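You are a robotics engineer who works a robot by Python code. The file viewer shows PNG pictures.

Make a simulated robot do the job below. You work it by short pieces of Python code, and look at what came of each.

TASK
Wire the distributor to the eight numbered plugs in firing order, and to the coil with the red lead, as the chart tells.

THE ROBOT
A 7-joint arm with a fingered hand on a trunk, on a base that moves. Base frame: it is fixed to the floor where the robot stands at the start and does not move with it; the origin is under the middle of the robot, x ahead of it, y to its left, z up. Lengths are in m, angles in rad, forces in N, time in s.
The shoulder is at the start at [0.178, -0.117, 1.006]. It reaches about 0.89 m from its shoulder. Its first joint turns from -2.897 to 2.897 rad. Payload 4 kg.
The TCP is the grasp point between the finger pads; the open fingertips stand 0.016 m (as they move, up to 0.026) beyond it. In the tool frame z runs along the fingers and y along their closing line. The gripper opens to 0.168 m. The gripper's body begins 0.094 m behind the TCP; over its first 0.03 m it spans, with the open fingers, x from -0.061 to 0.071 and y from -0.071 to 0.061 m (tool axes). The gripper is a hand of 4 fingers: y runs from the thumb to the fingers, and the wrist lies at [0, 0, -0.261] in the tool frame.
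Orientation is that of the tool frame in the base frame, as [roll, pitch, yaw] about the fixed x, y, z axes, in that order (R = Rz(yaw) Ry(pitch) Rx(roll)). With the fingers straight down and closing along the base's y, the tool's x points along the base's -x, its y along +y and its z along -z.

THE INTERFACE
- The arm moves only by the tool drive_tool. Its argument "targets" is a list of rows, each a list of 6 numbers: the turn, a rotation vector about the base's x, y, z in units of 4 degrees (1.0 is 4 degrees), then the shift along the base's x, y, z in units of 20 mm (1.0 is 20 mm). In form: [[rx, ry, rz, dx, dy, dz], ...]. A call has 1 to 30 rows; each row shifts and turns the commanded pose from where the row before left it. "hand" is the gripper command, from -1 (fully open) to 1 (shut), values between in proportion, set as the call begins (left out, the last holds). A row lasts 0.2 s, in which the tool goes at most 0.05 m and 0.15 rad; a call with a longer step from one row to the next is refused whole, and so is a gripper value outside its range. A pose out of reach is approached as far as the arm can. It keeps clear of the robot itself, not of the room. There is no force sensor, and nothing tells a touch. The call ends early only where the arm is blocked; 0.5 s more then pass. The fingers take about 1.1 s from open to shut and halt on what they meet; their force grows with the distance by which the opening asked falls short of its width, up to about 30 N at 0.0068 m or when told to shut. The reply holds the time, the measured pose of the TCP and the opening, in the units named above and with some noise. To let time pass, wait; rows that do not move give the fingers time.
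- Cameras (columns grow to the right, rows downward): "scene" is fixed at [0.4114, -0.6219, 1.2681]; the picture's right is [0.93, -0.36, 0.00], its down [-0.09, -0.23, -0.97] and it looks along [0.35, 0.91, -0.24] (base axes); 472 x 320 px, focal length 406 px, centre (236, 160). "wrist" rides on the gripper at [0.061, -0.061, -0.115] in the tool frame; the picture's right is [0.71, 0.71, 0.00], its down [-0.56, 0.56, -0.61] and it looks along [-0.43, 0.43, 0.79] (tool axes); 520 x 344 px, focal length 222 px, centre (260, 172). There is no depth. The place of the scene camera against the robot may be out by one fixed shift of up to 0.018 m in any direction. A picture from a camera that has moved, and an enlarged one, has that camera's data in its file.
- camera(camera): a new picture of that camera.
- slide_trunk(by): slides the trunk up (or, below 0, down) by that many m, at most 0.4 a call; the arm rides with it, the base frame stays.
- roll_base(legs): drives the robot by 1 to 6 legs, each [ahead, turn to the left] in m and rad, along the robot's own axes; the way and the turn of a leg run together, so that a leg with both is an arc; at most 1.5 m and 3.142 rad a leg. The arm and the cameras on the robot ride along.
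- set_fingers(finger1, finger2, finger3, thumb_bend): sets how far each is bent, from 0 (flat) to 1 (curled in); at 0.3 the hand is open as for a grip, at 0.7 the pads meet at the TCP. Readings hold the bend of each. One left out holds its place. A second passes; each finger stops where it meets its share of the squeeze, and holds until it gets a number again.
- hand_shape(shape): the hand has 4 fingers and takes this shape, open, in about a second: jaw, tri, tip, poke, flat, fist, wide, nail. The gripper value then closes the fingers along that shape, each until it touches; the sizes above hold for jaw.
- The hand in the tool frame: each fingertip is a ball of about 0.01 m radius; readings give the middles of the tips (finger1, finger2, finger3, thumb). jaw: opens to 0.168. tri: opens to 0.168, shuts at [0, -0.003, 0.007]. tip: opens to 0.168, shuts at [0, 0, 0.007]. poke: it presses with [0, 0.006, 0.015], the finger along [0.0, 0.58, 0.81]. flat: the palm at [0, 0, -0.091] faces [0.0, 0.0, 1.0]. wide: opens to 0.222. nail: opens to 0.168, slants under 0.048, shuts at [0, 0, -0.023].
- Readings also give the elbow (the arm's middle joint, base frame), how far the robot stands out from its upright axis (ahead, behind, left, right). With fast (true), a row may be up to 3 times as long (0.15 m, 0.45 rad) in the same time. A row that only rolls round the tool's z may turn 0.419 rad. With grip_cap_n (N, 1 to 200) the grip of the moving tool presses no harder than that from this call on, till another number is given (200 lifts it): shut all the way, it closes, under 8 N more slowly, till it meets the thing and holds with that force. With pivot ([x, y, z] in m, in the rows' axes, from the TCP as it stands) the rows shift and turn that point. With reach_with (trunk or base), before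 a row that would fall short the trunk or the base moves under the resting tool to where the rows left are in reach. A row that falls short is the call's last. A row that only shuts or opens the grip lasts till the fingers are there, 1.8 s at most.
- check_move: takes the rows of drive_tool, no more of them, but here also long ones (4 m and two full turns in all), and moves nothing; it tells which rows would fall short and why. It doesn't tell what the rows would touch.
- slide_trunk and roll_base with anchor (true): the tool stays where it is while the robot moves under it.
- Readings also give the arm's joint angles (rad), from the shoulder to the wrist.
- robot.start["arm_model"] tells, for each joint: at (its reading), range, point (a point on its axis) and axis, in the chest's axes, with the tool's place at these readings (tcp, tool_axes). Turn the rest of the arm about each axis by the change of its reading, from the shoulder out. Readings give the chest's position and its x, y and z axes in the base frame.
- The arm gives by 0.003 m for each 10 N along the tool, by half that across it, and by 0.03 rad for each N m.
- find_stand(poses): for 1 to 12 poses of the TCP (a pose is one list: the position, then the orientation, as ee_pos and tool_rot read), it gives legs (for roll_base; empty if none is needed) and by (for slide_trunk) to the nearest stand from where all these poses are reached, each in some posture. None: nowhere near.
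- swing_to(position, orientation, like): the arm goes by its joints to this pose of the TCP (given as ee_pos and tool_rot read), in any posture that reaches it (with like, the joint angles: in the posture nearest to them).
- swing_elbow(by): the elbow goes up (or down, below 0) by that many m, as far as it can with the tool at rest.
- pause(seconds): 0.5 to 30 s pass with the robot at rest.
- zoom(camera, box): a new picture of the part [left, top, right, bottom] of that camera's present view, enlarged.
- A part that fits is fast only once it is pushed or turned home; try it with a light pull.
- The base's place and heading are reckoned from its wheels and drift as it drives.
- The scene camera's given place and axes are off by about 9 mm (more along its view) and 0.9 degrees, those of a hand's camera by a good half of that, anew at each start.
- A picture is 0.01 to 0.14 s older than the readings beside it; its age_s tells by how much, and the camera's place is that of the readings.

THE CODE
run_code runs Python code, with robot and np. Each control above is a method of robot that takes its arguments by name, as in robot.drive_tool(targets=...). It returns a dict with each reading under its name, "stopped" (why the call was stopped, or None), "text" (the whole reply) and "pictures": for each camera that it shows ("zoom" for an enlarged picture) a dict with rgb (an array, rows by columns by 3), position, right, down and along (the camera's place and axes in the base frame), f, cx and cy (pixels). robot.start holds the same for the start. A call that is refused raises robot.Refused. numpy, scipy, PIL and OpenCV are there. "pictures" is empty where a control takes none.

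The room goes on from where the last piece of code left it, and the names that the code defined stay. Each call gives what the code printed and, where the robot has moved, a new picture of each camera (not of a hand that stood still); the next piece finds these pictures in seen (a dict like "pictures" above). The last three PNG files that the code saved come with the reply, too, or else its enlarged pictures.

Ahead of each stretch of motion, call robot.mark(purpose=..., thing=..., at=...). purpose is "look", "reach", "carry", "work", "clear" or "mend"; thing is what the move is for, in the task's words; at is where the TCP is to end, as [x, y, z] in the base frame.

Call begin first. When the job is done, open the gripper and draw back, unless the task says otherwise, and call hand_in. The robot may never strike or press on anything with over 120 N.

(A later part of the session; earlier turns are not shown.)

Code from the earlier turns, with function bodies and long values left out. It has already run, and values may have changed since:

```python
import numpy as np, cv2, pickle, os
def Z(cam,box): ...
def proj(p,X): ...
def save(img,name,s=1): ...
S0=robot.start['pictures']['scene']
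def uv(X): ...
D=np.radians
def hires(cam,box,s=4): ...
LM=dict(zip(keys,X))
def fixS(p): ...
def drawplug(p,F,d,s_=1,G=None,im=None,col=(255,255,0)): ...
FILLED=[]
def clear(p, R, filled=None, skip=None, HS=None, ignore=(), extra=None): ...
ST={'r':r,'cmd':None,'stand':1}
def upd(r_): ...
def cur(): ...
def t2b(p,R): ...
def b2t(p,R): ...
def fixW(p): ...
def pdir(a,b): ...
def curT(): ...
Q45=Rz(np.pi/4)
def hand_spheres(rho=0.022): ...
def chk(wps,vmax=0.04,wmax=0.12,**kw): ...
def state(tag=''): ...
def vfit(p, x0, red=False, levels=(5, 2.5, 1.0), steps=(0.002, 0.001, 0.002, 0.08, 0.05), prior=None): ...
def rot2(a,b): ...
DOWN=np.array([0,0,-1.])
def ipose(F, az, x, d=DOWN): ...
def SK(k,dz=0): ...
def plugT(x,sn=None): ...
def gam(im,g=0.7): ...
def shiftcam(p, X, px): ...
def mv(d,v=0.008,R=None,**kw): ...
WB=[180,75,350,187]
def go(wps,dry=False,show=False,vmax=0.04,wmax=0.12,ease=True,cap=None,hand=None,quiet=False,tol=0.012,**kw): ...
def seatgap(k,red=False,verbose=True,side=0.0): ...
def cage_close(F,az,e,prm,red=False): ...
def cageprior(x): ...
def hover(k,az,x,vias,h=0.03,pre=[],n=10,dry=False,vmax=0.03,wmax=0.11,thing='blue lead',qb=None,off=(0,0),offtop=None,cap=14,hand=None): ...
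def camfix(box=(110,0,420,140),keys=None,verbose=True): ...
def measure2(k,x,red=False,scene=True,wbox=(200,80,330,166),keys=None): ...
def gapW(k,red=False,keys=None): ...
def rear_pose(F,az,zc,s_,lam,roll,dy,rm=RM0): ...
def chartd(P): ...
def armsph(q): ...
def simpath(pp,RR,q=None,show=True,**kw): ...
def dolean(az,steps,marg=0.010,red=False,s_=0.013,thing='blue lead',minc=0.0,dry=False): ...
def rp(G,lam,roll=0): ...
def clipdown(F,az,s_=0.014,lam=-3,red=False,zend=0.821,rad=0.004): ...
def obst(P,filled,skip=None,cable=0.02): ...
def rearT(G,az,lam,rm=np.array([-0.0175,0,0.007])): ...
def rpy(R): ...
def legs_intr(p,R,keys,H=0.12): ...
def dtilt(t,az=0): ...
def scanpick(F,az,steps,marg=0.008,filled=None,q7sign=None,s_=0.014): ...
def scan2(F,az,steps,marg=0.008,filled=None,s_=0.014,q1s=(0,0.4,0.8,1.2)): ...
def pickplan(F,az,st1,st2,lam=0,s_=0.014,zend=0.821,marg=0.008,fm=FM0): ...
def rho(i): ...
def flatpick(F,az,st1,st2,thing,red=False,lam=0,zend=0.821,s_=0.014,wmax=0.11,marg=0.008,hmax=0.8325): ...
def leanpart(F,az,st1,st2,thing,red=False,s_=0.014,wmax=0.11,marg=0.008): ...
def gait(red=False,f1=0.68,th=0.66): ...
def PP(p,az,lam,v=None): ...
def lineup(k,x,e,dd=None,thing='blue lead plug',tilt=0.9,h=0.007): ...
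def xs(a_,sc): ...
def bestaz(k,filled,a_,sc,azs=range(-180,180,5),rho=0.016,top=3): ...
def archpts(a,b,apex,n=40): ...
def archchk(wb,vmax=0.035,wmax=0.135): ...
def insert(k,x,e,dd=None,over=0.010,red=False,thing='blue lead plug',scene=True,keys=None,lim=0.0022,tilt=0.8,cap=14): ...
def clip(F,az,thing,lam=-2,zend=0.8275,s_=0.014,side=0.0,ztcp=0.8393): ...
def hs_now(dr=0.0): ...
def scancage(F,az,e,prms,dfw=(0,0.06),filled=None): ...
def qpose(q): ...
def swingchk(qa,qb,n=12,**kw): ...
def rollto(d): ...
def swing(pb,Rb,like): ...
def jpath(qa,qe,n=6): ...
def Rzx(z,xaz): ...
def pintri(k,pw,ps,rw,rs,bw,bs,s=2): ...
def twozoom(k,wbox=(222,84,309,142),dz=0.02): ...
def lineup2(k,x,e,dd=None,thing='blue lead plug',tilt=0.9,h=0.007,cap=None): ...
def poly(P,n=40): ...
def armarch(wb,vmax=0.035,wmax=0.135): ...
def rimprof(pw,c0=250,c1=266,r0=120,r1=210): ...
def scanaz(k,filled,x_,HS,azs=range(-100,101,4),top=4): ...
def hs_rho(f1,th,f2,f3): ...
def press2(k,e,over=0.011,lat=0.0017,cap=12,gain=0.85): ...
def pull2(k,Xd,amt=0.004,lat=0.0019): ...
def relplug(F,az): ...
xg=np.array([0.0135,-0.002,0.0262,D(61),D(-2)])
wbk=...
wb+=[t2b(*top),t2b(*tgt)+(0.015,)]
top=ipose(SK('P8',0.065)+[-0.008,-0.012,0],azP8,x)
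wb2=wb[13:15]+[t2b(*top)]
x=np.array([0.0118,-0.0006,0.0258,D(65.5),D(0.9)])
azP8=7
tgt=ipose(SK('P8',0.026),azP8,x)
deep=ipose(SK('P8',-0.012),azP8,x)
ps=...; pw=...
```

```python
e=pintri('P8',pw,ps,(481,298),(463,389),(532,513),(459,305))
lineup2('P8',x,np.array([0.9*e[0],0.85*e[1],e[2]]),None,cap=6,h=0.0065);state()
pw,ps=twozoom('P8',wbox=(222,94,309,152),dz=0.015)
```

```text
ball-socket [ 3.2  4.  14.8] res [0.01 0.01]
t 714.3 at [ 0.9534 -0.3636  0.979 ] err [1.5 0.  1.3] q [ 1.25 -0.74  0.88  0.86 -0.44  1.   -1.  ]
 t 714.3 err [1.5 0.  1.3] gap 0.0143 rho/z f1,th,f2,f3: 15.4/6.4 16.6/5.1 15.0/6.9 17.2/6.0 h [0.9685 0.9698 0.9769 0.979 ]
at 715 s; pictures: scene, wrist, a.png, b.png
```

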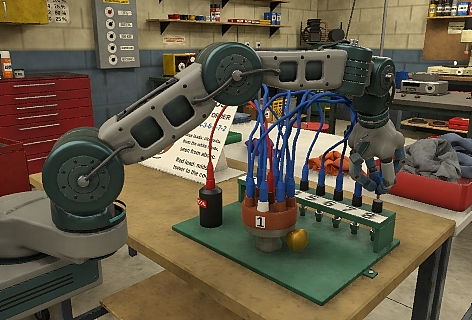

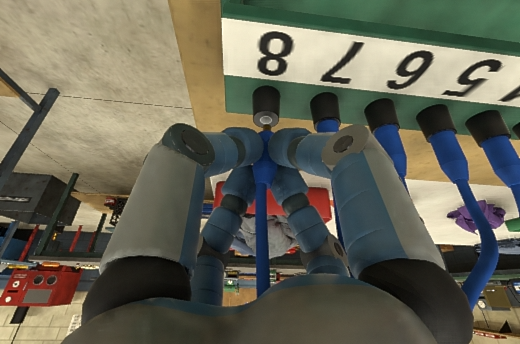

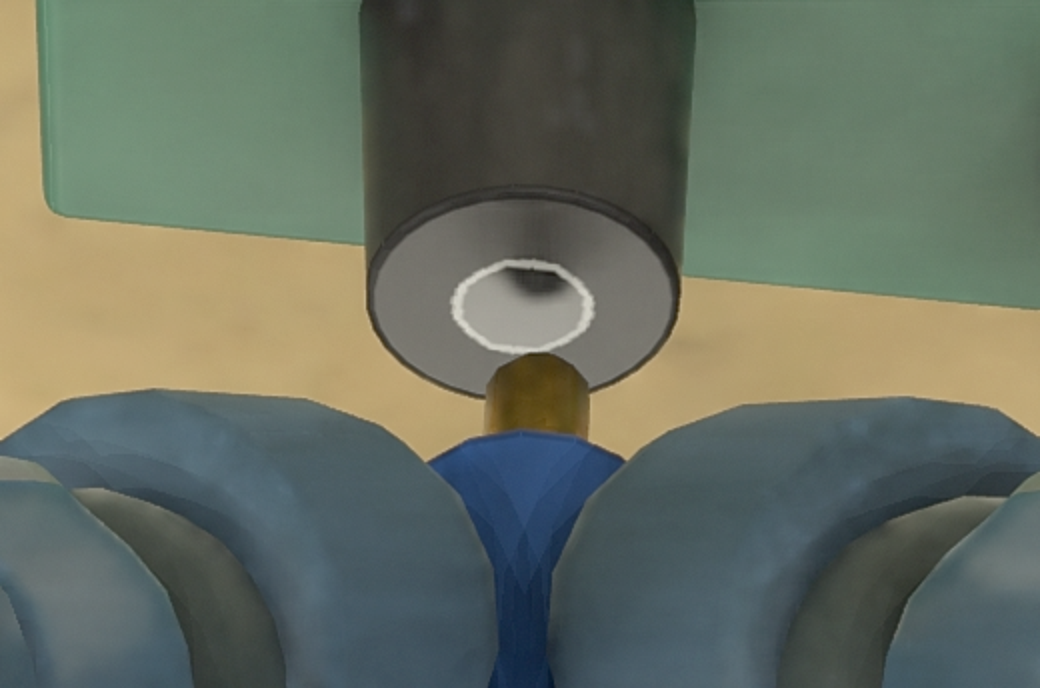

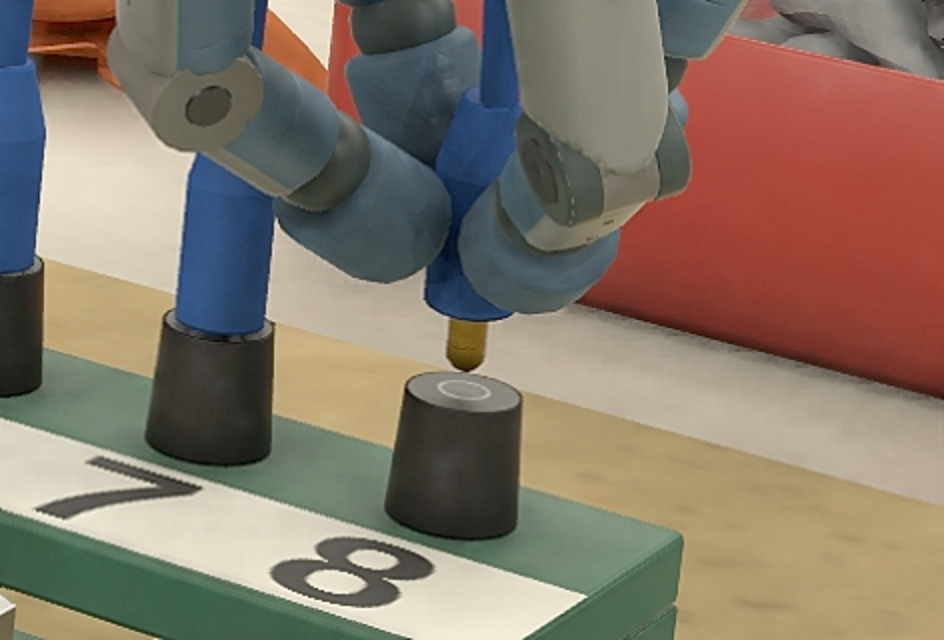

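```python
e=pintri('P8',pw,ps,(523,306),(463,389),(537,404),(466,353))
if np.hypot(e[0],e[1])<0.003:
    Xd=press2('P8',e,over=0.0105,lat=0.0014,cap=11,gain=0.95);seatgap('P8')
    pw,ps=twozoom('P8',wbox=(222,104,309,162),dz=0.015)
```

```text
ball-socket [2.2 1.2 6.2] res [0.08 0.08]
t 719.3 at [ 0.9518 -0.3652  0.9649] err [ 0.5 -0.5 14.6] q [ 1.28 -0.78  0.89  0.89 -0.4   0.94 -1.04]
 t 719.3 err [ 0.5 -0.5 14.6] gap 0.0156 rho/z f1,th,f2,f3: 15.0/3.9 14.9/6.6 15.4/6.4 16.5/5.8 h [0.9565 0.9548 0.9635 0.9648]
P8 gap mm 4.8 level 0.98
at 719 s; pictures: scene, wrist, a.png, b.png
```

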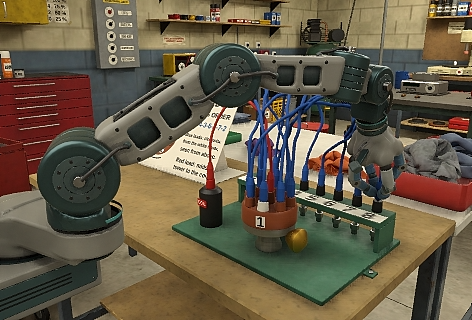

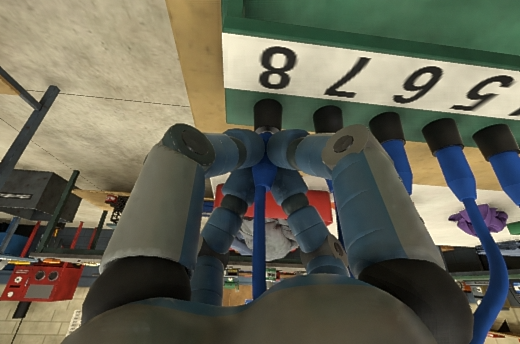

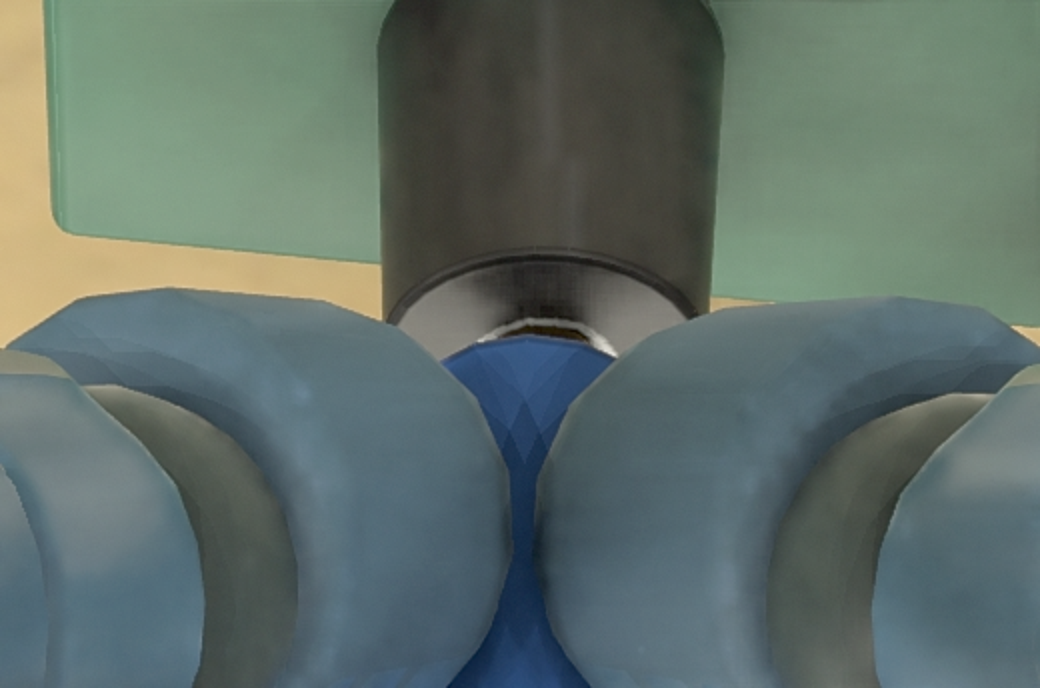

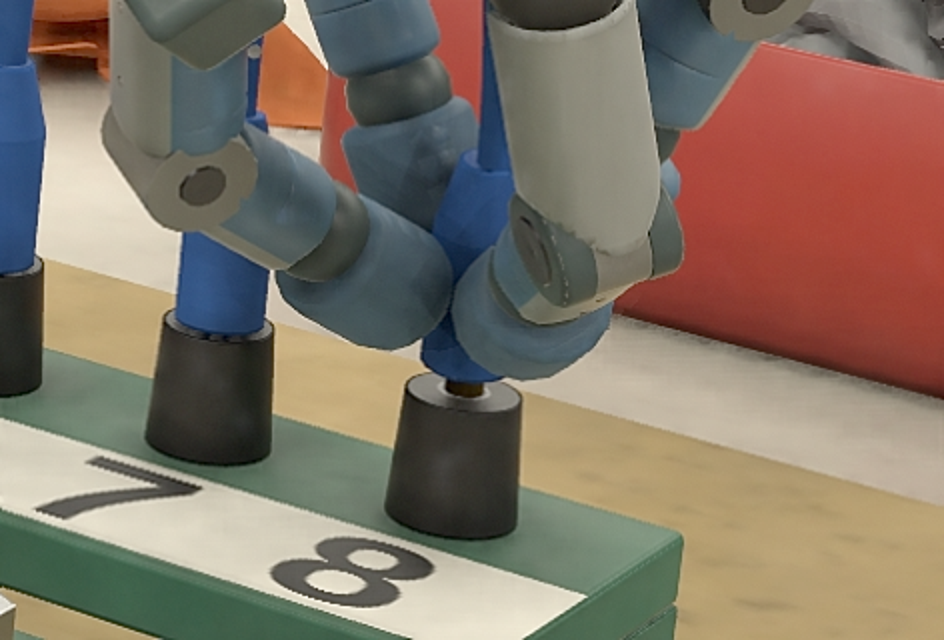

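```python
robot.mark(purpose='work',thing='press the plug home on spark plug 8',at=[float(v) for v in cur()[0]-[0,0,0.005]])
mv([0.0005,0.0015,-0.004],v=0.004,tol=0.03);state();seatgap('P8')
pw,ps=twozoom('P8',wbox=(222,104,309,162),dz=0.015)
```

```text
t 719.9 at [ 0.9518 -0.365   0.9646] err [-0.  -1.8 18.3] q [ 1.29 -0.79  0.89  0.9  -0.39  0.93 -1.04]
 t 719.9 err [-0.  -1.8 18.3] gap 0.0157 rho/z f1,th,f2,f3: 15.0/3.9 14.7/4.5 15.4/6.4 16.5/5.8 h [0.9562 0.9562 0.9632 0.9646]
P8 gap mm 4.7 level 0.96
at 720 s; pictures: scene, wrist, a.png, b.png
```

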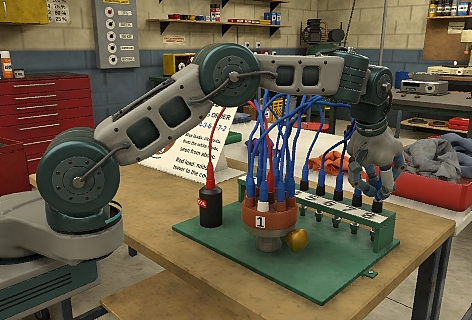

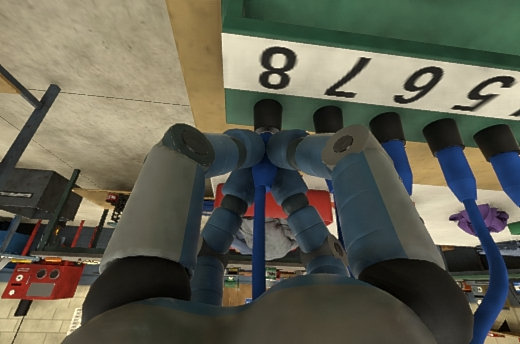

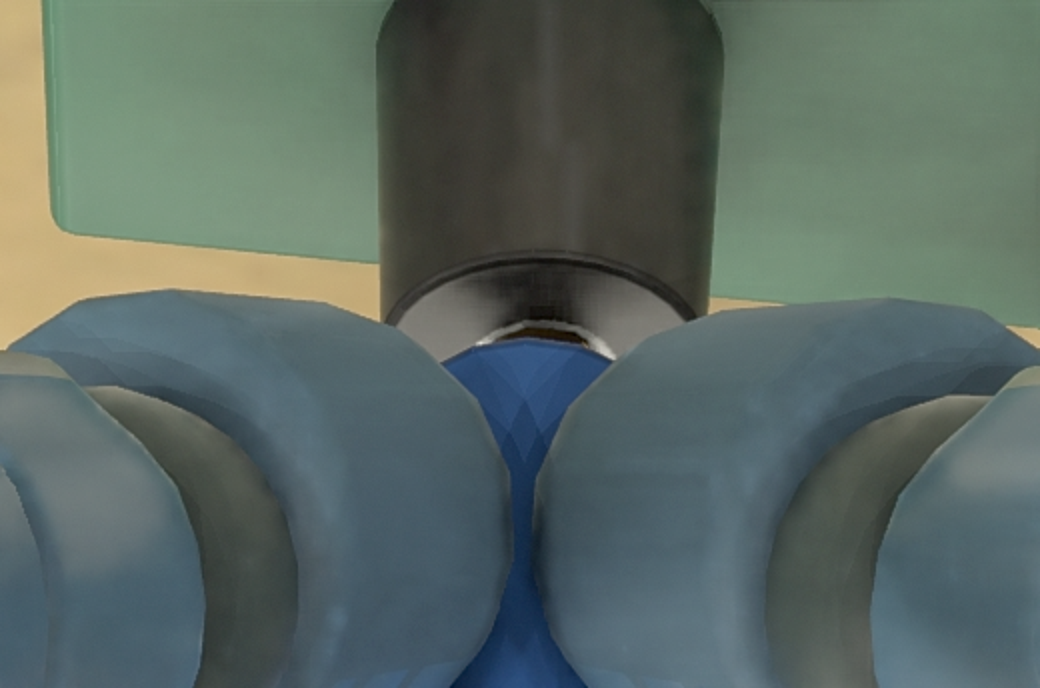

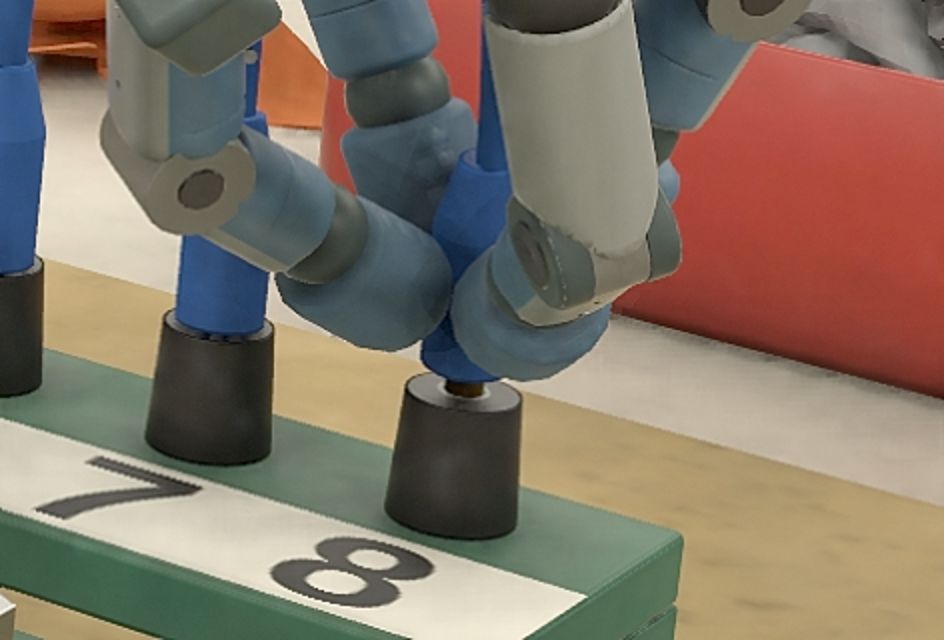

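```python
pwA=fixW(hires('wrist',(225,95,305,205),6));u,v=proj(fixS(S0),LM['P8']+[0,0,0.022]);psA=fixS(Z('scene',[u-39,v-26,u+39,v+27]))
cw=proj(pwA,LM['P8']);print(cw, proj(psA,LM['P8'])*3)
# tie the hand camera to the socket's ring as seen before (548,365 in the 2x view)
pwT=shiftcam(pw,LM['P8'],np.array([547,366])/2);pwA2=dict(pwA);pwA2['position']=pwA['position']+(pwT['position']-pw['position'])
a=drawplug(pwA2,LM['P8']+[0,0,0.0047],DOWN,1.5,im=gam(cv2.resize(pwA['rgb'],None,fx=1.5,fy=1.5,interpolation=cv2.INTER_CUBIC)))
b=drawplug(psA,LM['P8']+[0,0,0.0047],DOWN,3,im=gam(cv2.resize(psA['rgb'],None,fx=3,fy=3,interpolation=cv2.INTER_CUBIC)))
save(np.hstack([a[:960],b[:960,400:1050]]),'a.png');print(uv(psA['right']),uv(pwA['right']))
```

```text
[276.3467 240.4939] [690.3119 637.354 ]
[ 0.707  -0.7072  0.0048] [-0.1191  0.9923 -0.0337]
at 720 s; pictures: a.png
```

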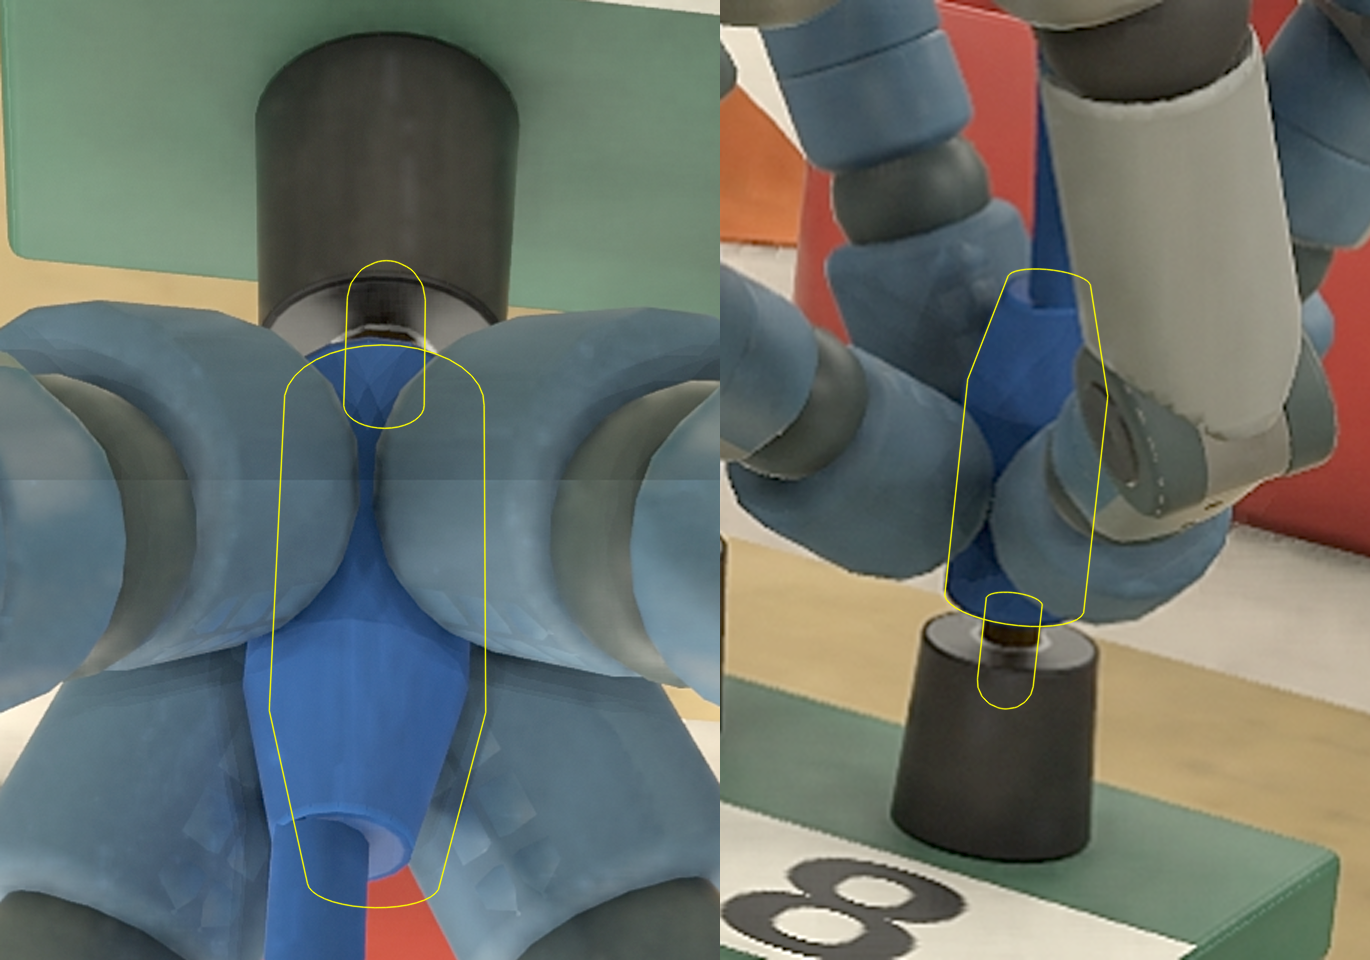

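```python
pm,Rm=b2t(*cur());pc,Rc_=curT();tip=pm+Rm@Q45.T@(x[:3]+0.012*pdir(x[3],x[4]))
dnow=np.array([0.0027,0.0023,-0.056]);dnow/=np.linalg.norm(dnow);Q=rot2(dnow,DOWN)
pn=tip+Q@(pm-tip)+[-0.001,0.0003,0.0008];Rn=Q@Rc_;print(np.round(pn,4),np.round(Rn[:,2],3))
if chk([t2b(pn,Rn),t2b(pn+[0.0014,0,-0.018],Rn)]):
    go([t2b(np.r_[pc[:2],pn[2]-0.002],Rc_)+(0.008,),t2b(pn,Rn)+(0.004,)],tol=0.03,cap=8);state();seatgap('P8')
def tiltpics(k,gap,ring=None):
    pw=fixW(Z('wrist',[222,104,309,162]));pwA=fixW(hires('wrist',(225,95,305,205),6));u,v=proj(fixS(S0),LM[k]+[0,0,0.022]);psA=fixS(Z('scene',[u-39,v-26,u+39,v+27]))
    pwA2=dict(pwA);pwA2['position']=pwA['position']+SHW
    a=drawplug(pwA2,LM[k]+[0,0,gap],DOWN,1.5,im=gam(cv2.resize(pwA['rgb'],None,fx=1.5,fy=1.5,interpolation=cv2.INTER_CUBIC)))
    b=drawplug(psA,LM[k]+[0,0,gap],DOWN,3,im=gam(cv2.resize(psA['rgb'],None,fx=3,fy=3,interpolation=cv2.INTER_CUBIC)))
    save(np.hstack([a[:960],b[:960,400:1050]]),'a.png')
SHW=pwT['position']-pw['position'];tiltpics('P8',0.0047)
```

```text
[ 0.9527 -0.363   0.9653] [ 0.369 -0.001 -0.929]
n 1 ikerr 0.0 worst (-0.0013, 'P8', 'f1', 1) chart (0.517, 'f2', 1) table 0.102 q [ 1.23 -0.76  0.93  0.85 -0.3   1.   -1.09]
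every row is in reach
t 721.1 at [ 0.9536 -0.3636  0.9662] err [ 0.9 -0.6  0.9] q [ 1.22 -0.75  0.89  0.86 -0.32  1.03 -1.07]
 t 721.1 err [ 0.9 -0.6  0.9] gap 0.0139 rho/z f1,th,f2,f3: 15.4/6.2 15.7/5.7 14.8/7.4 16.5/5.8 h [0.956  0.9575 0.9628 0.9656]
P8 gap mm 5.5 level 1.00
at 721 s; pictures: scene, wrist, a.png
```

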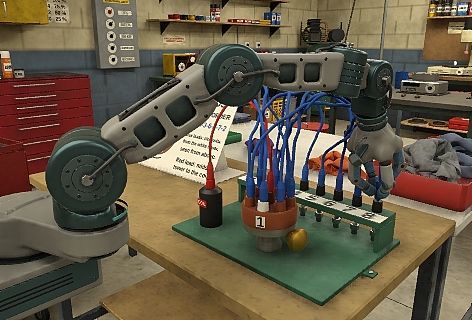

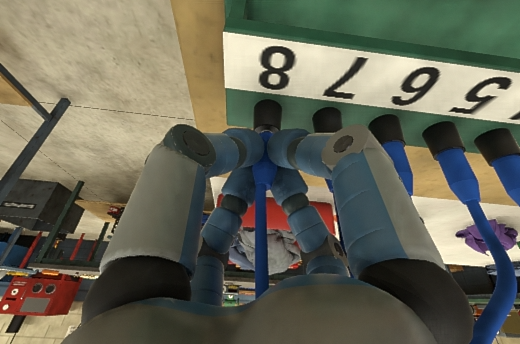

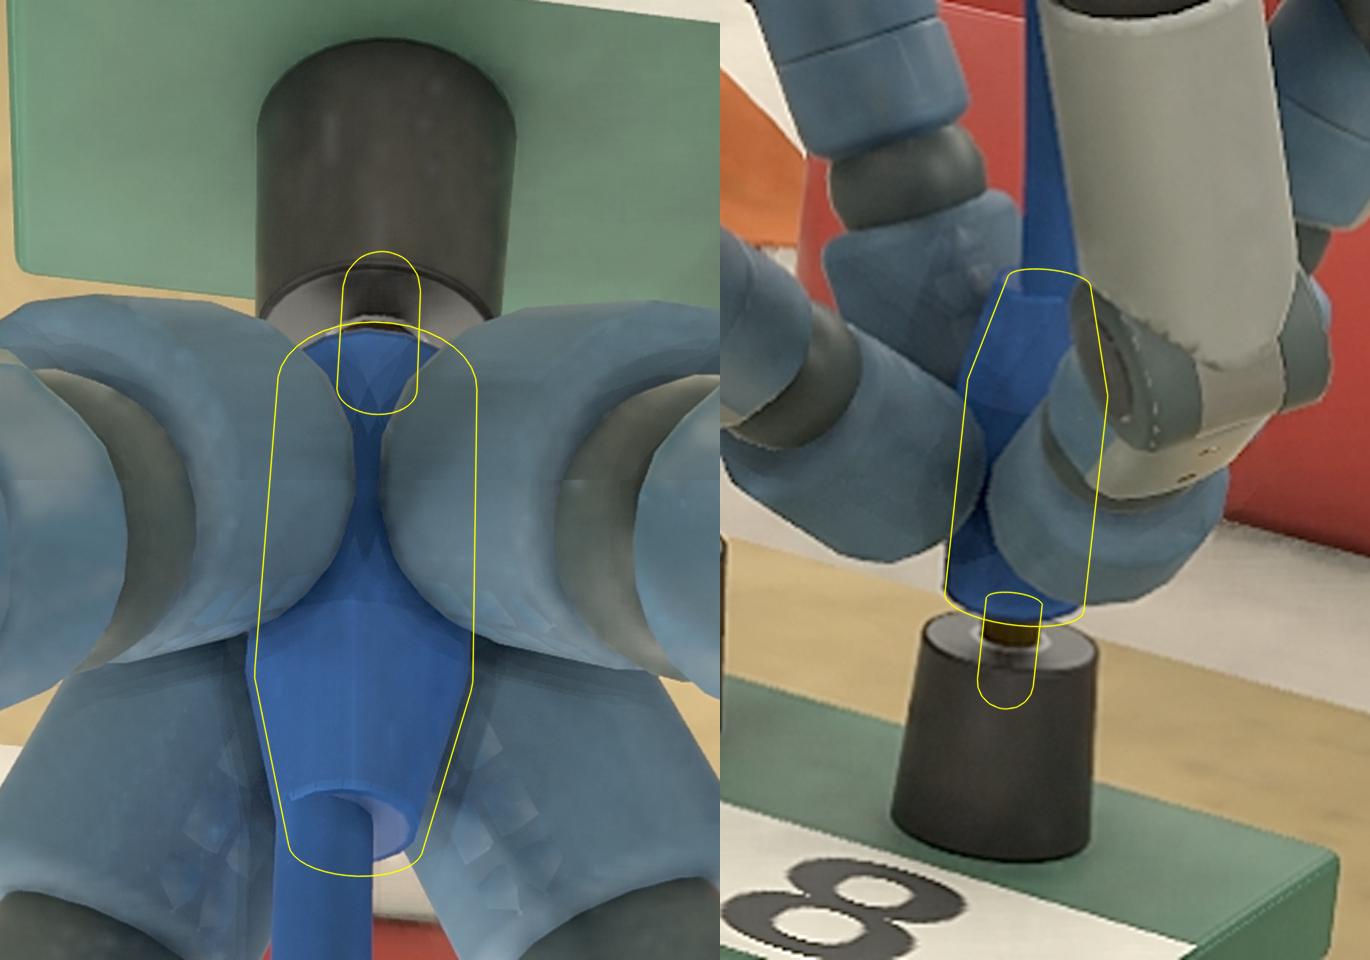

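```python
p_,R_=curT()
go([t2b(p_+[0.0011,0.0003,0],R_)+(0.004,),t2b(p_+[0.0013,0.0003,-0.005],R_)+(0.004,),t2b(p_+[0.0024,0.0005,-0.0155],R_)+(0.005,)],tol=0.03,cap=10);state();g=seatgap('P8')
tiltpics('P8',g or 0)
```

```text
t 722.3 at [ 0.9545 -0.3644  0.963 ] err [-0.6 -1.9 13.2] q [ 1.23 -0.76  0.9   0.87 -0.31  1.01 -1.08]
 t 722.3 err [-0.6 -1.9 13.2] gap 0.0156 rho/z f1,th,f2,f3: 15.1/5.4 14.6/5.2 14.8/7.4 16.5/5.8 h [0.9532 0.955  0.9597 0.9626]
P8 gap mm 3.7 level 1.00
at 722 s; pictures: scene, wrist, a.png
```

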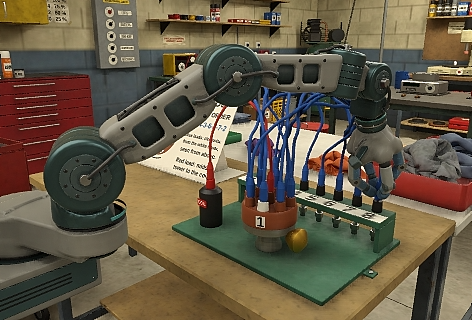

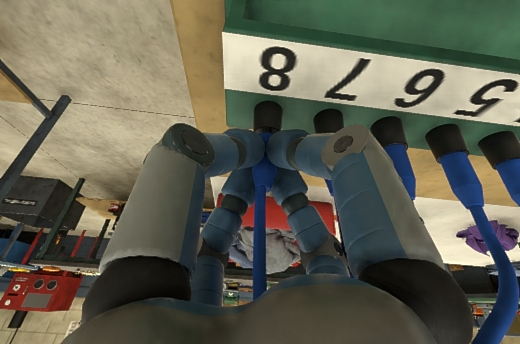

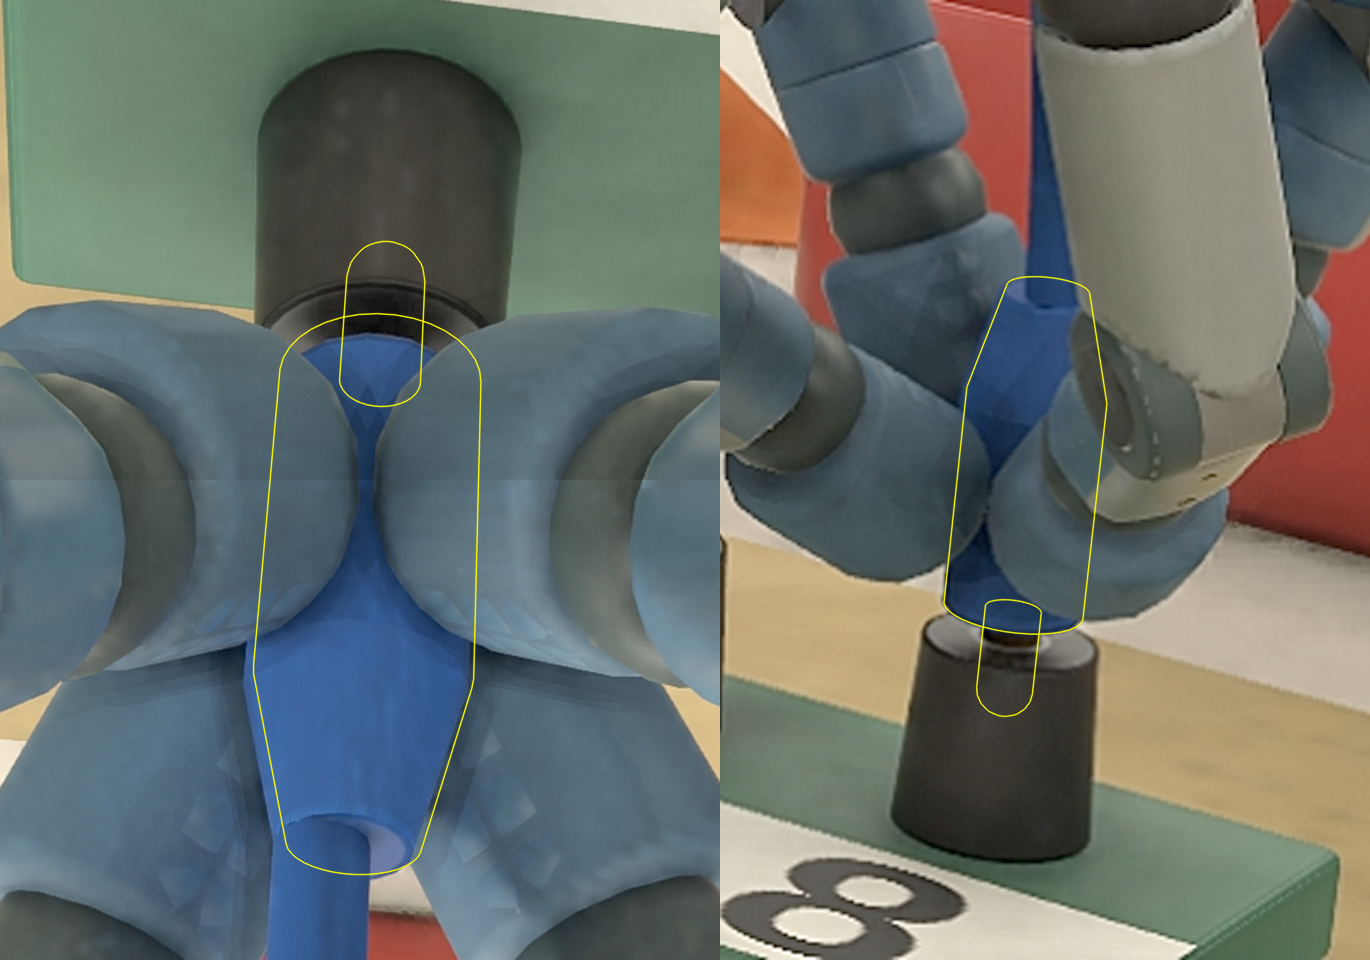

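```python
mv([0.0008,0.0008,-0.0042],v=0.003,tol=0.03);state();g=seatgap('P8')
tiltpics('P8',g or 0)
```

```text
t 722.9 at [ 0.9549 -0.3636  0.9589] err [-1.  -1.9 13.3] q [ 1.23 -0.76  0.9   0.87 -0.3   1.   -1.09]
 t 722.9 err [-1.  -1.9 13.3] gap 0.0157 rho/z f1,th,f2,f3: 14.1/4.9 14.6/5.2 14.8/7.4 16.5/5.8 h [0.9501 0.9509 0.9555 0.9584]
P8 gap mm -0.5 level 1.00
at 723 s; pictures: scene, wrist, a.png
```

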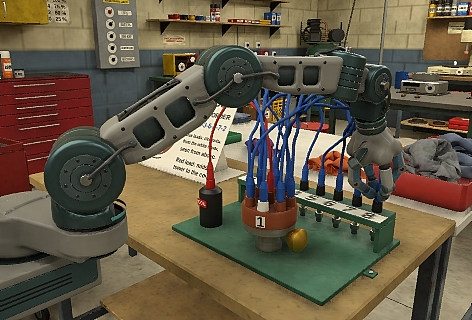

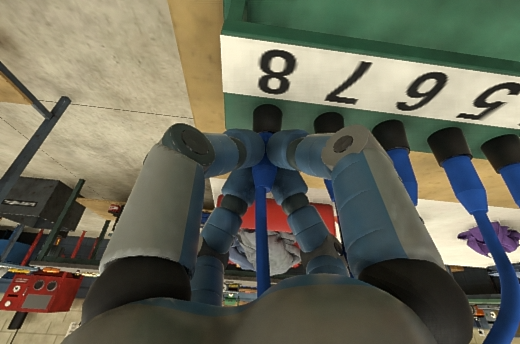

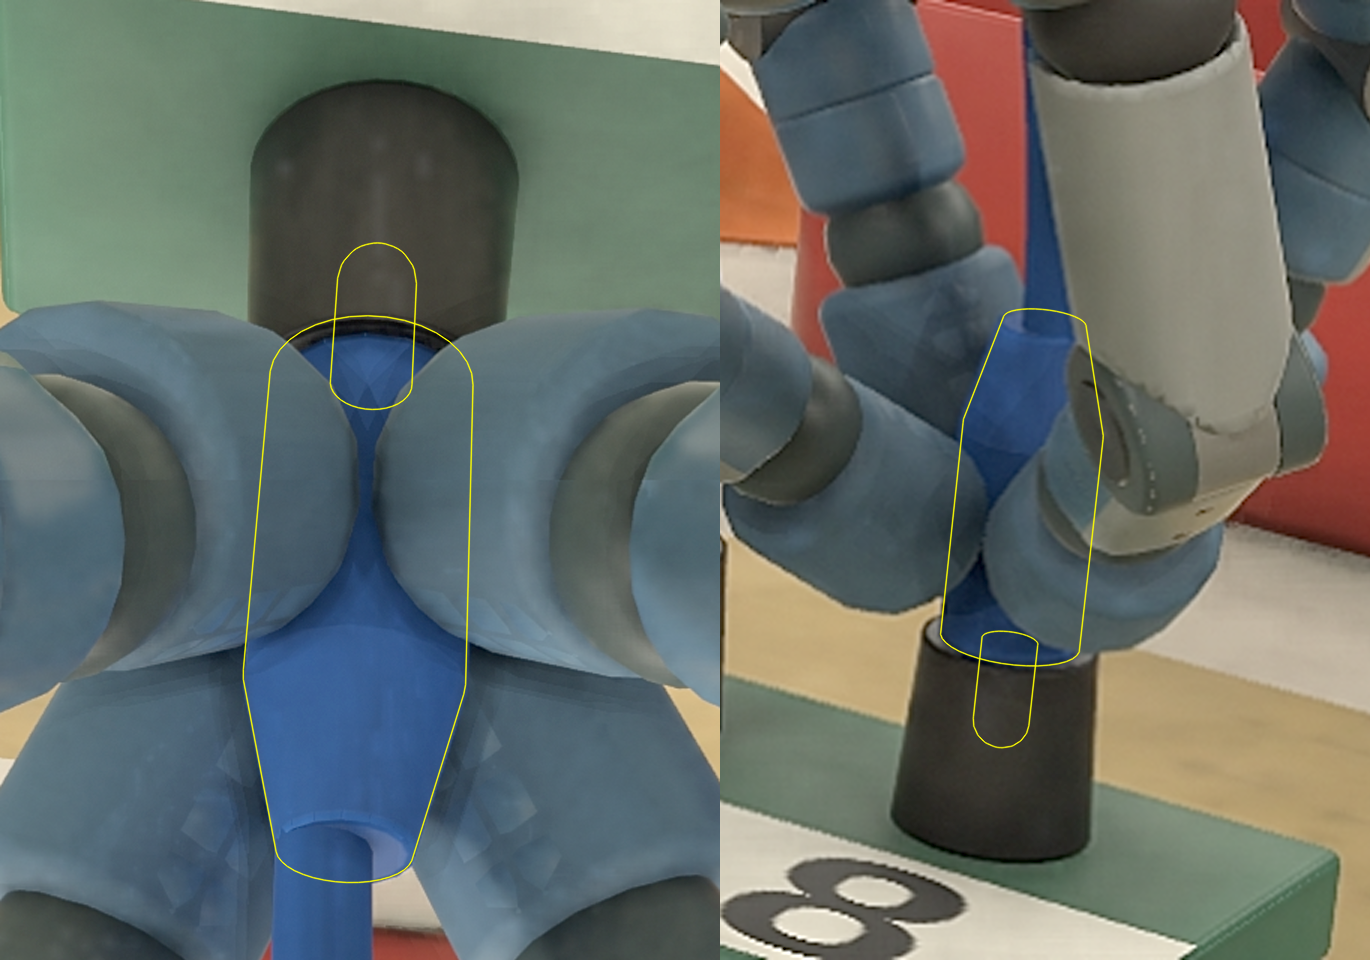

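```python
robot.mark(purpose='work',thing='light pull on the plug on spark plug 8',at=[float(v) for v in cur()[0]])
mv([-0.0016,-0.0011,0.0133+0.0036],v=0.008,tol=0.03);state();g=seatgap('P8')
pw,ps=twozoom('P8',wbox=(222,104,309,162),dz=0.015)
```

```text
t 724.2 at [ 0.955  -0.3627  0.9595] err [ 0.7  0.1 -3. ] q [ 1.21 -0.74  0.9   0.86 -0.32  1.03 -1.08]
 t 724.2 err [ 0.7  0.1 -3. ] gap 0.0142 rho/z f1,th,f2,f3: 15.2/6.1 16.5/7.3 14.8/7.4 16.5/5.8 h [0.9494 0.9492 0.956  0.9587]
P8 gap mm -0.6 level 1.00
at 724 s; pictures: scene, wrist, a.png, b.png
```

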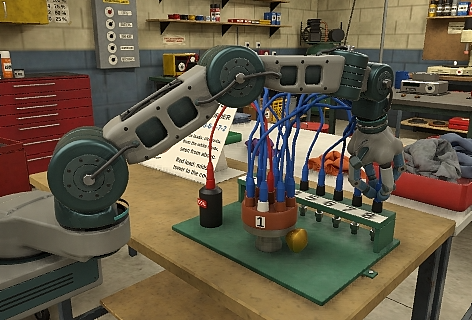

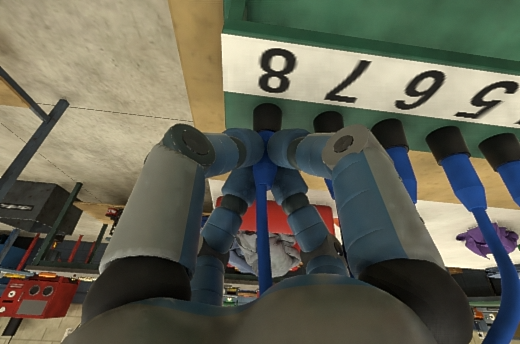

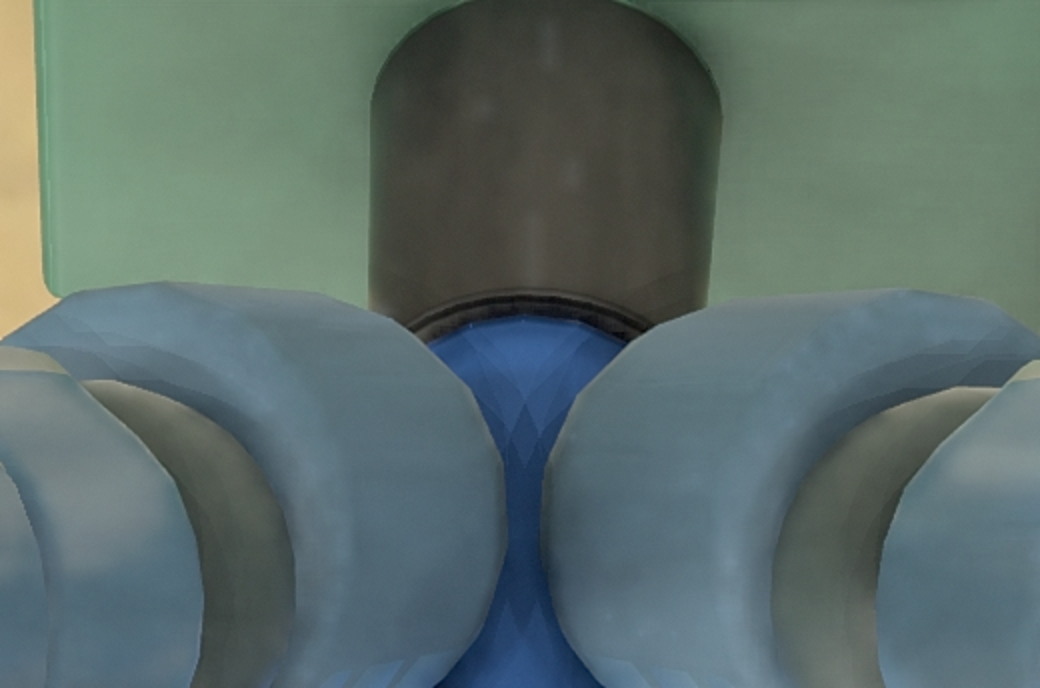

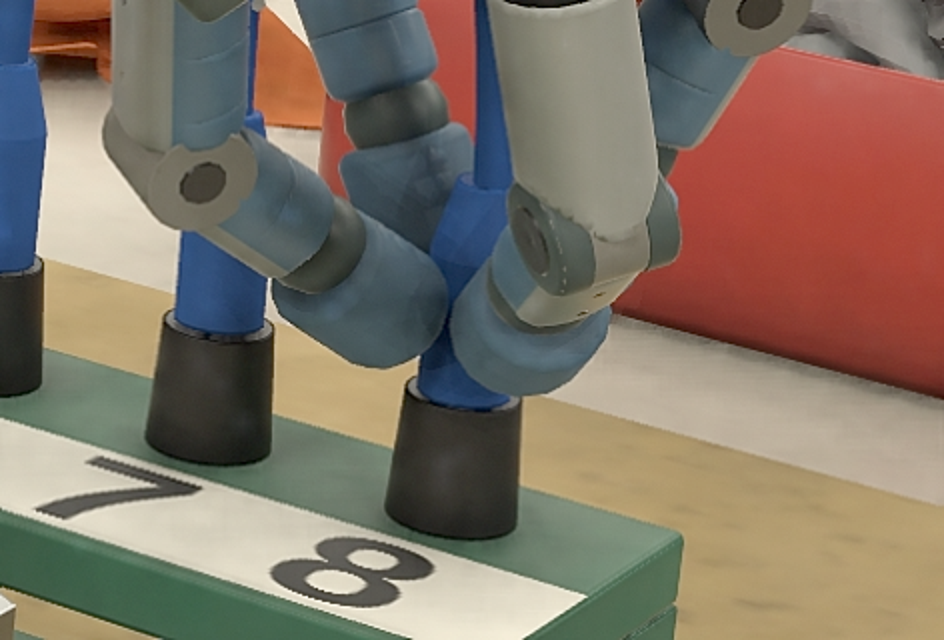

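```python
p_,R_=curT();Xd=(R_@Q45.T)[:,0];Xd=np.r_[Xd[:2],0];Xd/=np.linalg.norm(Xd)
end=p_+np.array([-0.085,-0.045,0.075])
robot.mark(purpose='clear',thing='blue lead plug on spark plug 8',at=[float(v) for v in t2b(end,R_)[0]])
go([t2b(p_+[0,0,-0.0035],R_)+(0.006,)],tol=0.02)
upd(robot.drive_tool(targets=[[0,0,0,0,0,0]],hand=0.68,grip_cap_n=14));state();seatgap('P8')
p_,R_=curT()
wb=[t2b(p_+[0,0,0.016]+Xd*0.002,R_)+(0.008,),t2b(p_+[0,0,0.028]+Xd*0.016,R_)+(0.012,),t2b(p_+[0,-0.004,0.04]+Xd*0.042,R_)+(0.018,),t2b(end,R_)+(0.025,)]
if chk(wb): go(wb);state()
FILLED.append('P8')
for k in ['P8','P7','P6','P5','T1','T0','T7','T6','C']: seatgap(k,red=(k=='C'))
save(hires('scene',(200,40,440,260),4)['rgb'],'a.png')
```

```text
t 724.9 at [ 0.9547 -0.3628  0.9592] err [0.4 0.  0.2] q [ 1.21 -0.74  0.9   0.86 -0.31  1.02 -1.08]
 t 725.9 err [ 0.4 -0.2 -0.7] gap 0.029 rho/z f1,th,f2,f3: 23.1/7.0 23.0/6.9 24.2/5.4 23.1/5.9 h [0.9451 0.9467 0.9589 0.9597]
P8 gap mm -0.8 level 0.88
n 9 ikerr 0.0002 worst (0.0067, 'P8', 'f1', 0) chart (0.518, 'f2', 0) table 0.115 q [ 1.37 -0.74  0.69  0.95 -0.52  1.13 -1.02]
every row is in reach
t 728.2 at [ 0.8691 -0.4085  1.0377] err [-0.2 -0.7  0.2] q [ 1.39 -0.76  0.7   0.95 -0.51  1.13 -1.02]
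 t 728.2 err [-0.2 -0.7  0.2] gap 0.0279 rho/z f1,th,f2,f3: 23.1/7.0 23.0/6.9 23.4/5.7 23.1/5.9 h [1.0245 1.0261 1.0376 1.0391]
P8 gap mm -0.3 level 1.00
P7 gap mm 0.3 level 1.00
P6 gap mm -0.1 level 1.00
P5 gap mm -0.1 level 1.00
T1 gap mm -0.0 level 1.00
T0 gap mm 0.4 level 1.00
T7 gap mm 0.6 level 1.00
T6 gap mm -0.1 level 1.00
C gap mm 0.3 level 0.91
at 728 s; pictures: scene, wrist, a.png
```

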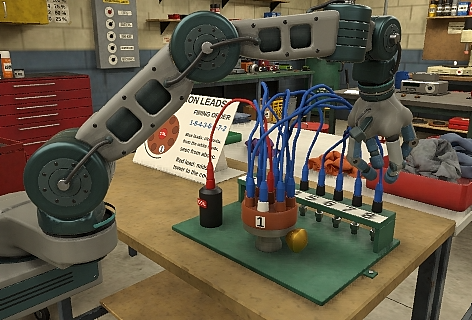

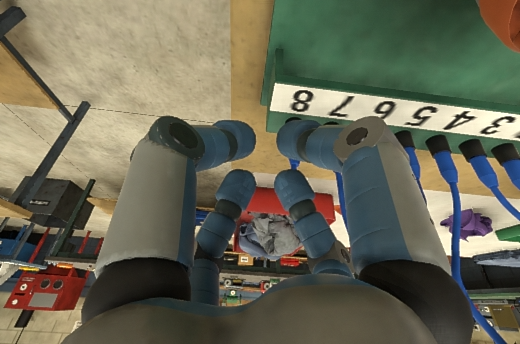

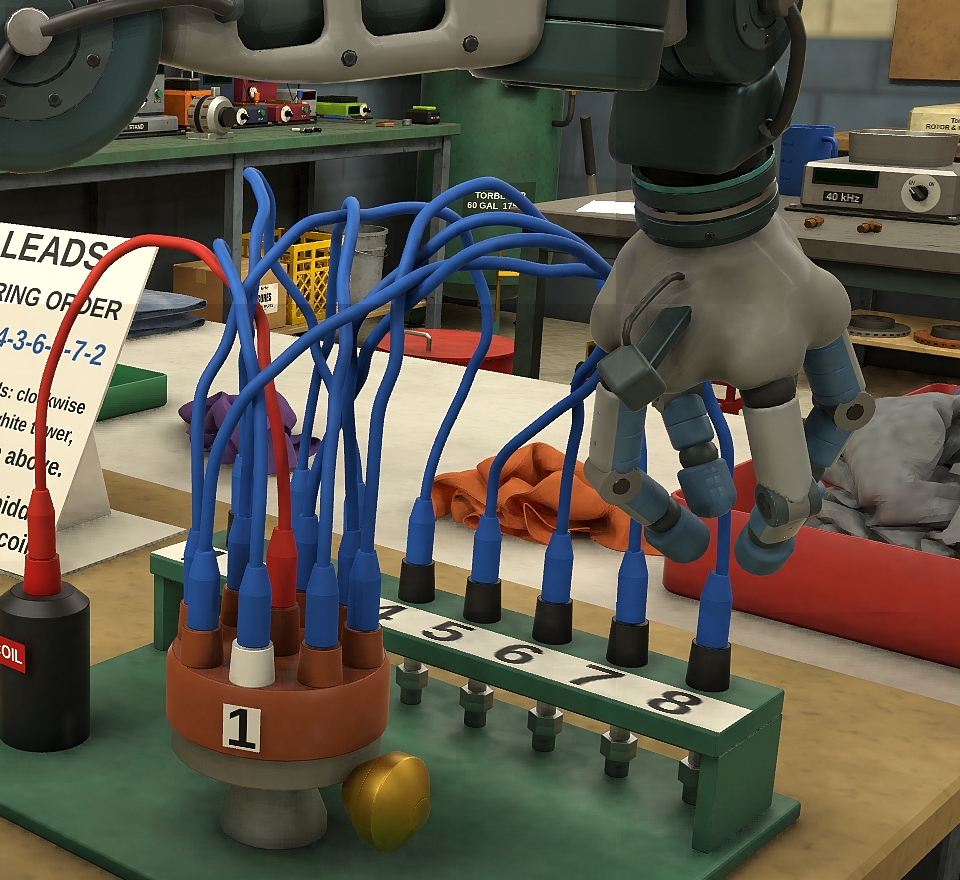

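```python
save(gam(hires('wrist',(385,115,520,205),6)['rgb']),'a.png',1.4)
p_,R_=curT()
Rn=Rzx([0.42,0.16,0],205);endp=np.array([0.63,-0.40,1.13])
wb=[t2b(np.array([0.80,-0.45,1.08]),Rzx([0.40,0.04,0],190)),t2b(np.array([0.71,-0.44,1.115]),Rzx([0.41,0.1,0],198)),t2b(endp,Rn)]
print(chk(wb));archchk(wb);armarch(wb)
HSo=hand_spheres(0.094);print([clear(*b2t(*w_[:2]),HS=HSo) for w_ in wb])
```

```text
n 8 ikerr 0.0048 worst (0.0747, 'plugP8', 'f2', 0) chart (0.586, 'f2', 0) table 0.193 q [ 1.64 -0.47  0.28  1.31 -1.46  1.1  -0.93]
would fall short: row 5 (row 5: the arm can't take that pose from this posture; short by 0.04 m and 0.052 rad; another posture of the arm reaches the last pose; with reach_with the robot looks for a place from which the rows are in reach)
False
{'red': (0.159, 'f1', 0), 'T4': (0.105, 'f2', 0), 'T5': (0.132, 'f1', 0), 'T6': (0.064, 'f2', 0), 'T3': (0.195, 'f1', 0), 'T2': (0.189, 'palm', 0), 'T7': (0.125, 'f1', 0), 'T0': (0.16, 'f1', 0)}
arm {'red': (0.167, 16, 0), 'T4': (0.128, 16, 0), 'T5': (0.121, 16, 0), 'T6': (0.067, 16, 0), 'T3': (0.181, 16, 0), 'T2': (0.165, 16, 0), 'T7': (0.124, 16, 0), 'T0': (0.158, 16, 0)}
[(0.1331, 'plugT7', 'f1'), (0.1436, 'plugT7', 'f2'), (0.1544, 'plugT7', 'f2')]
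at 728 s; pictures: scene, wrist, a.png
```

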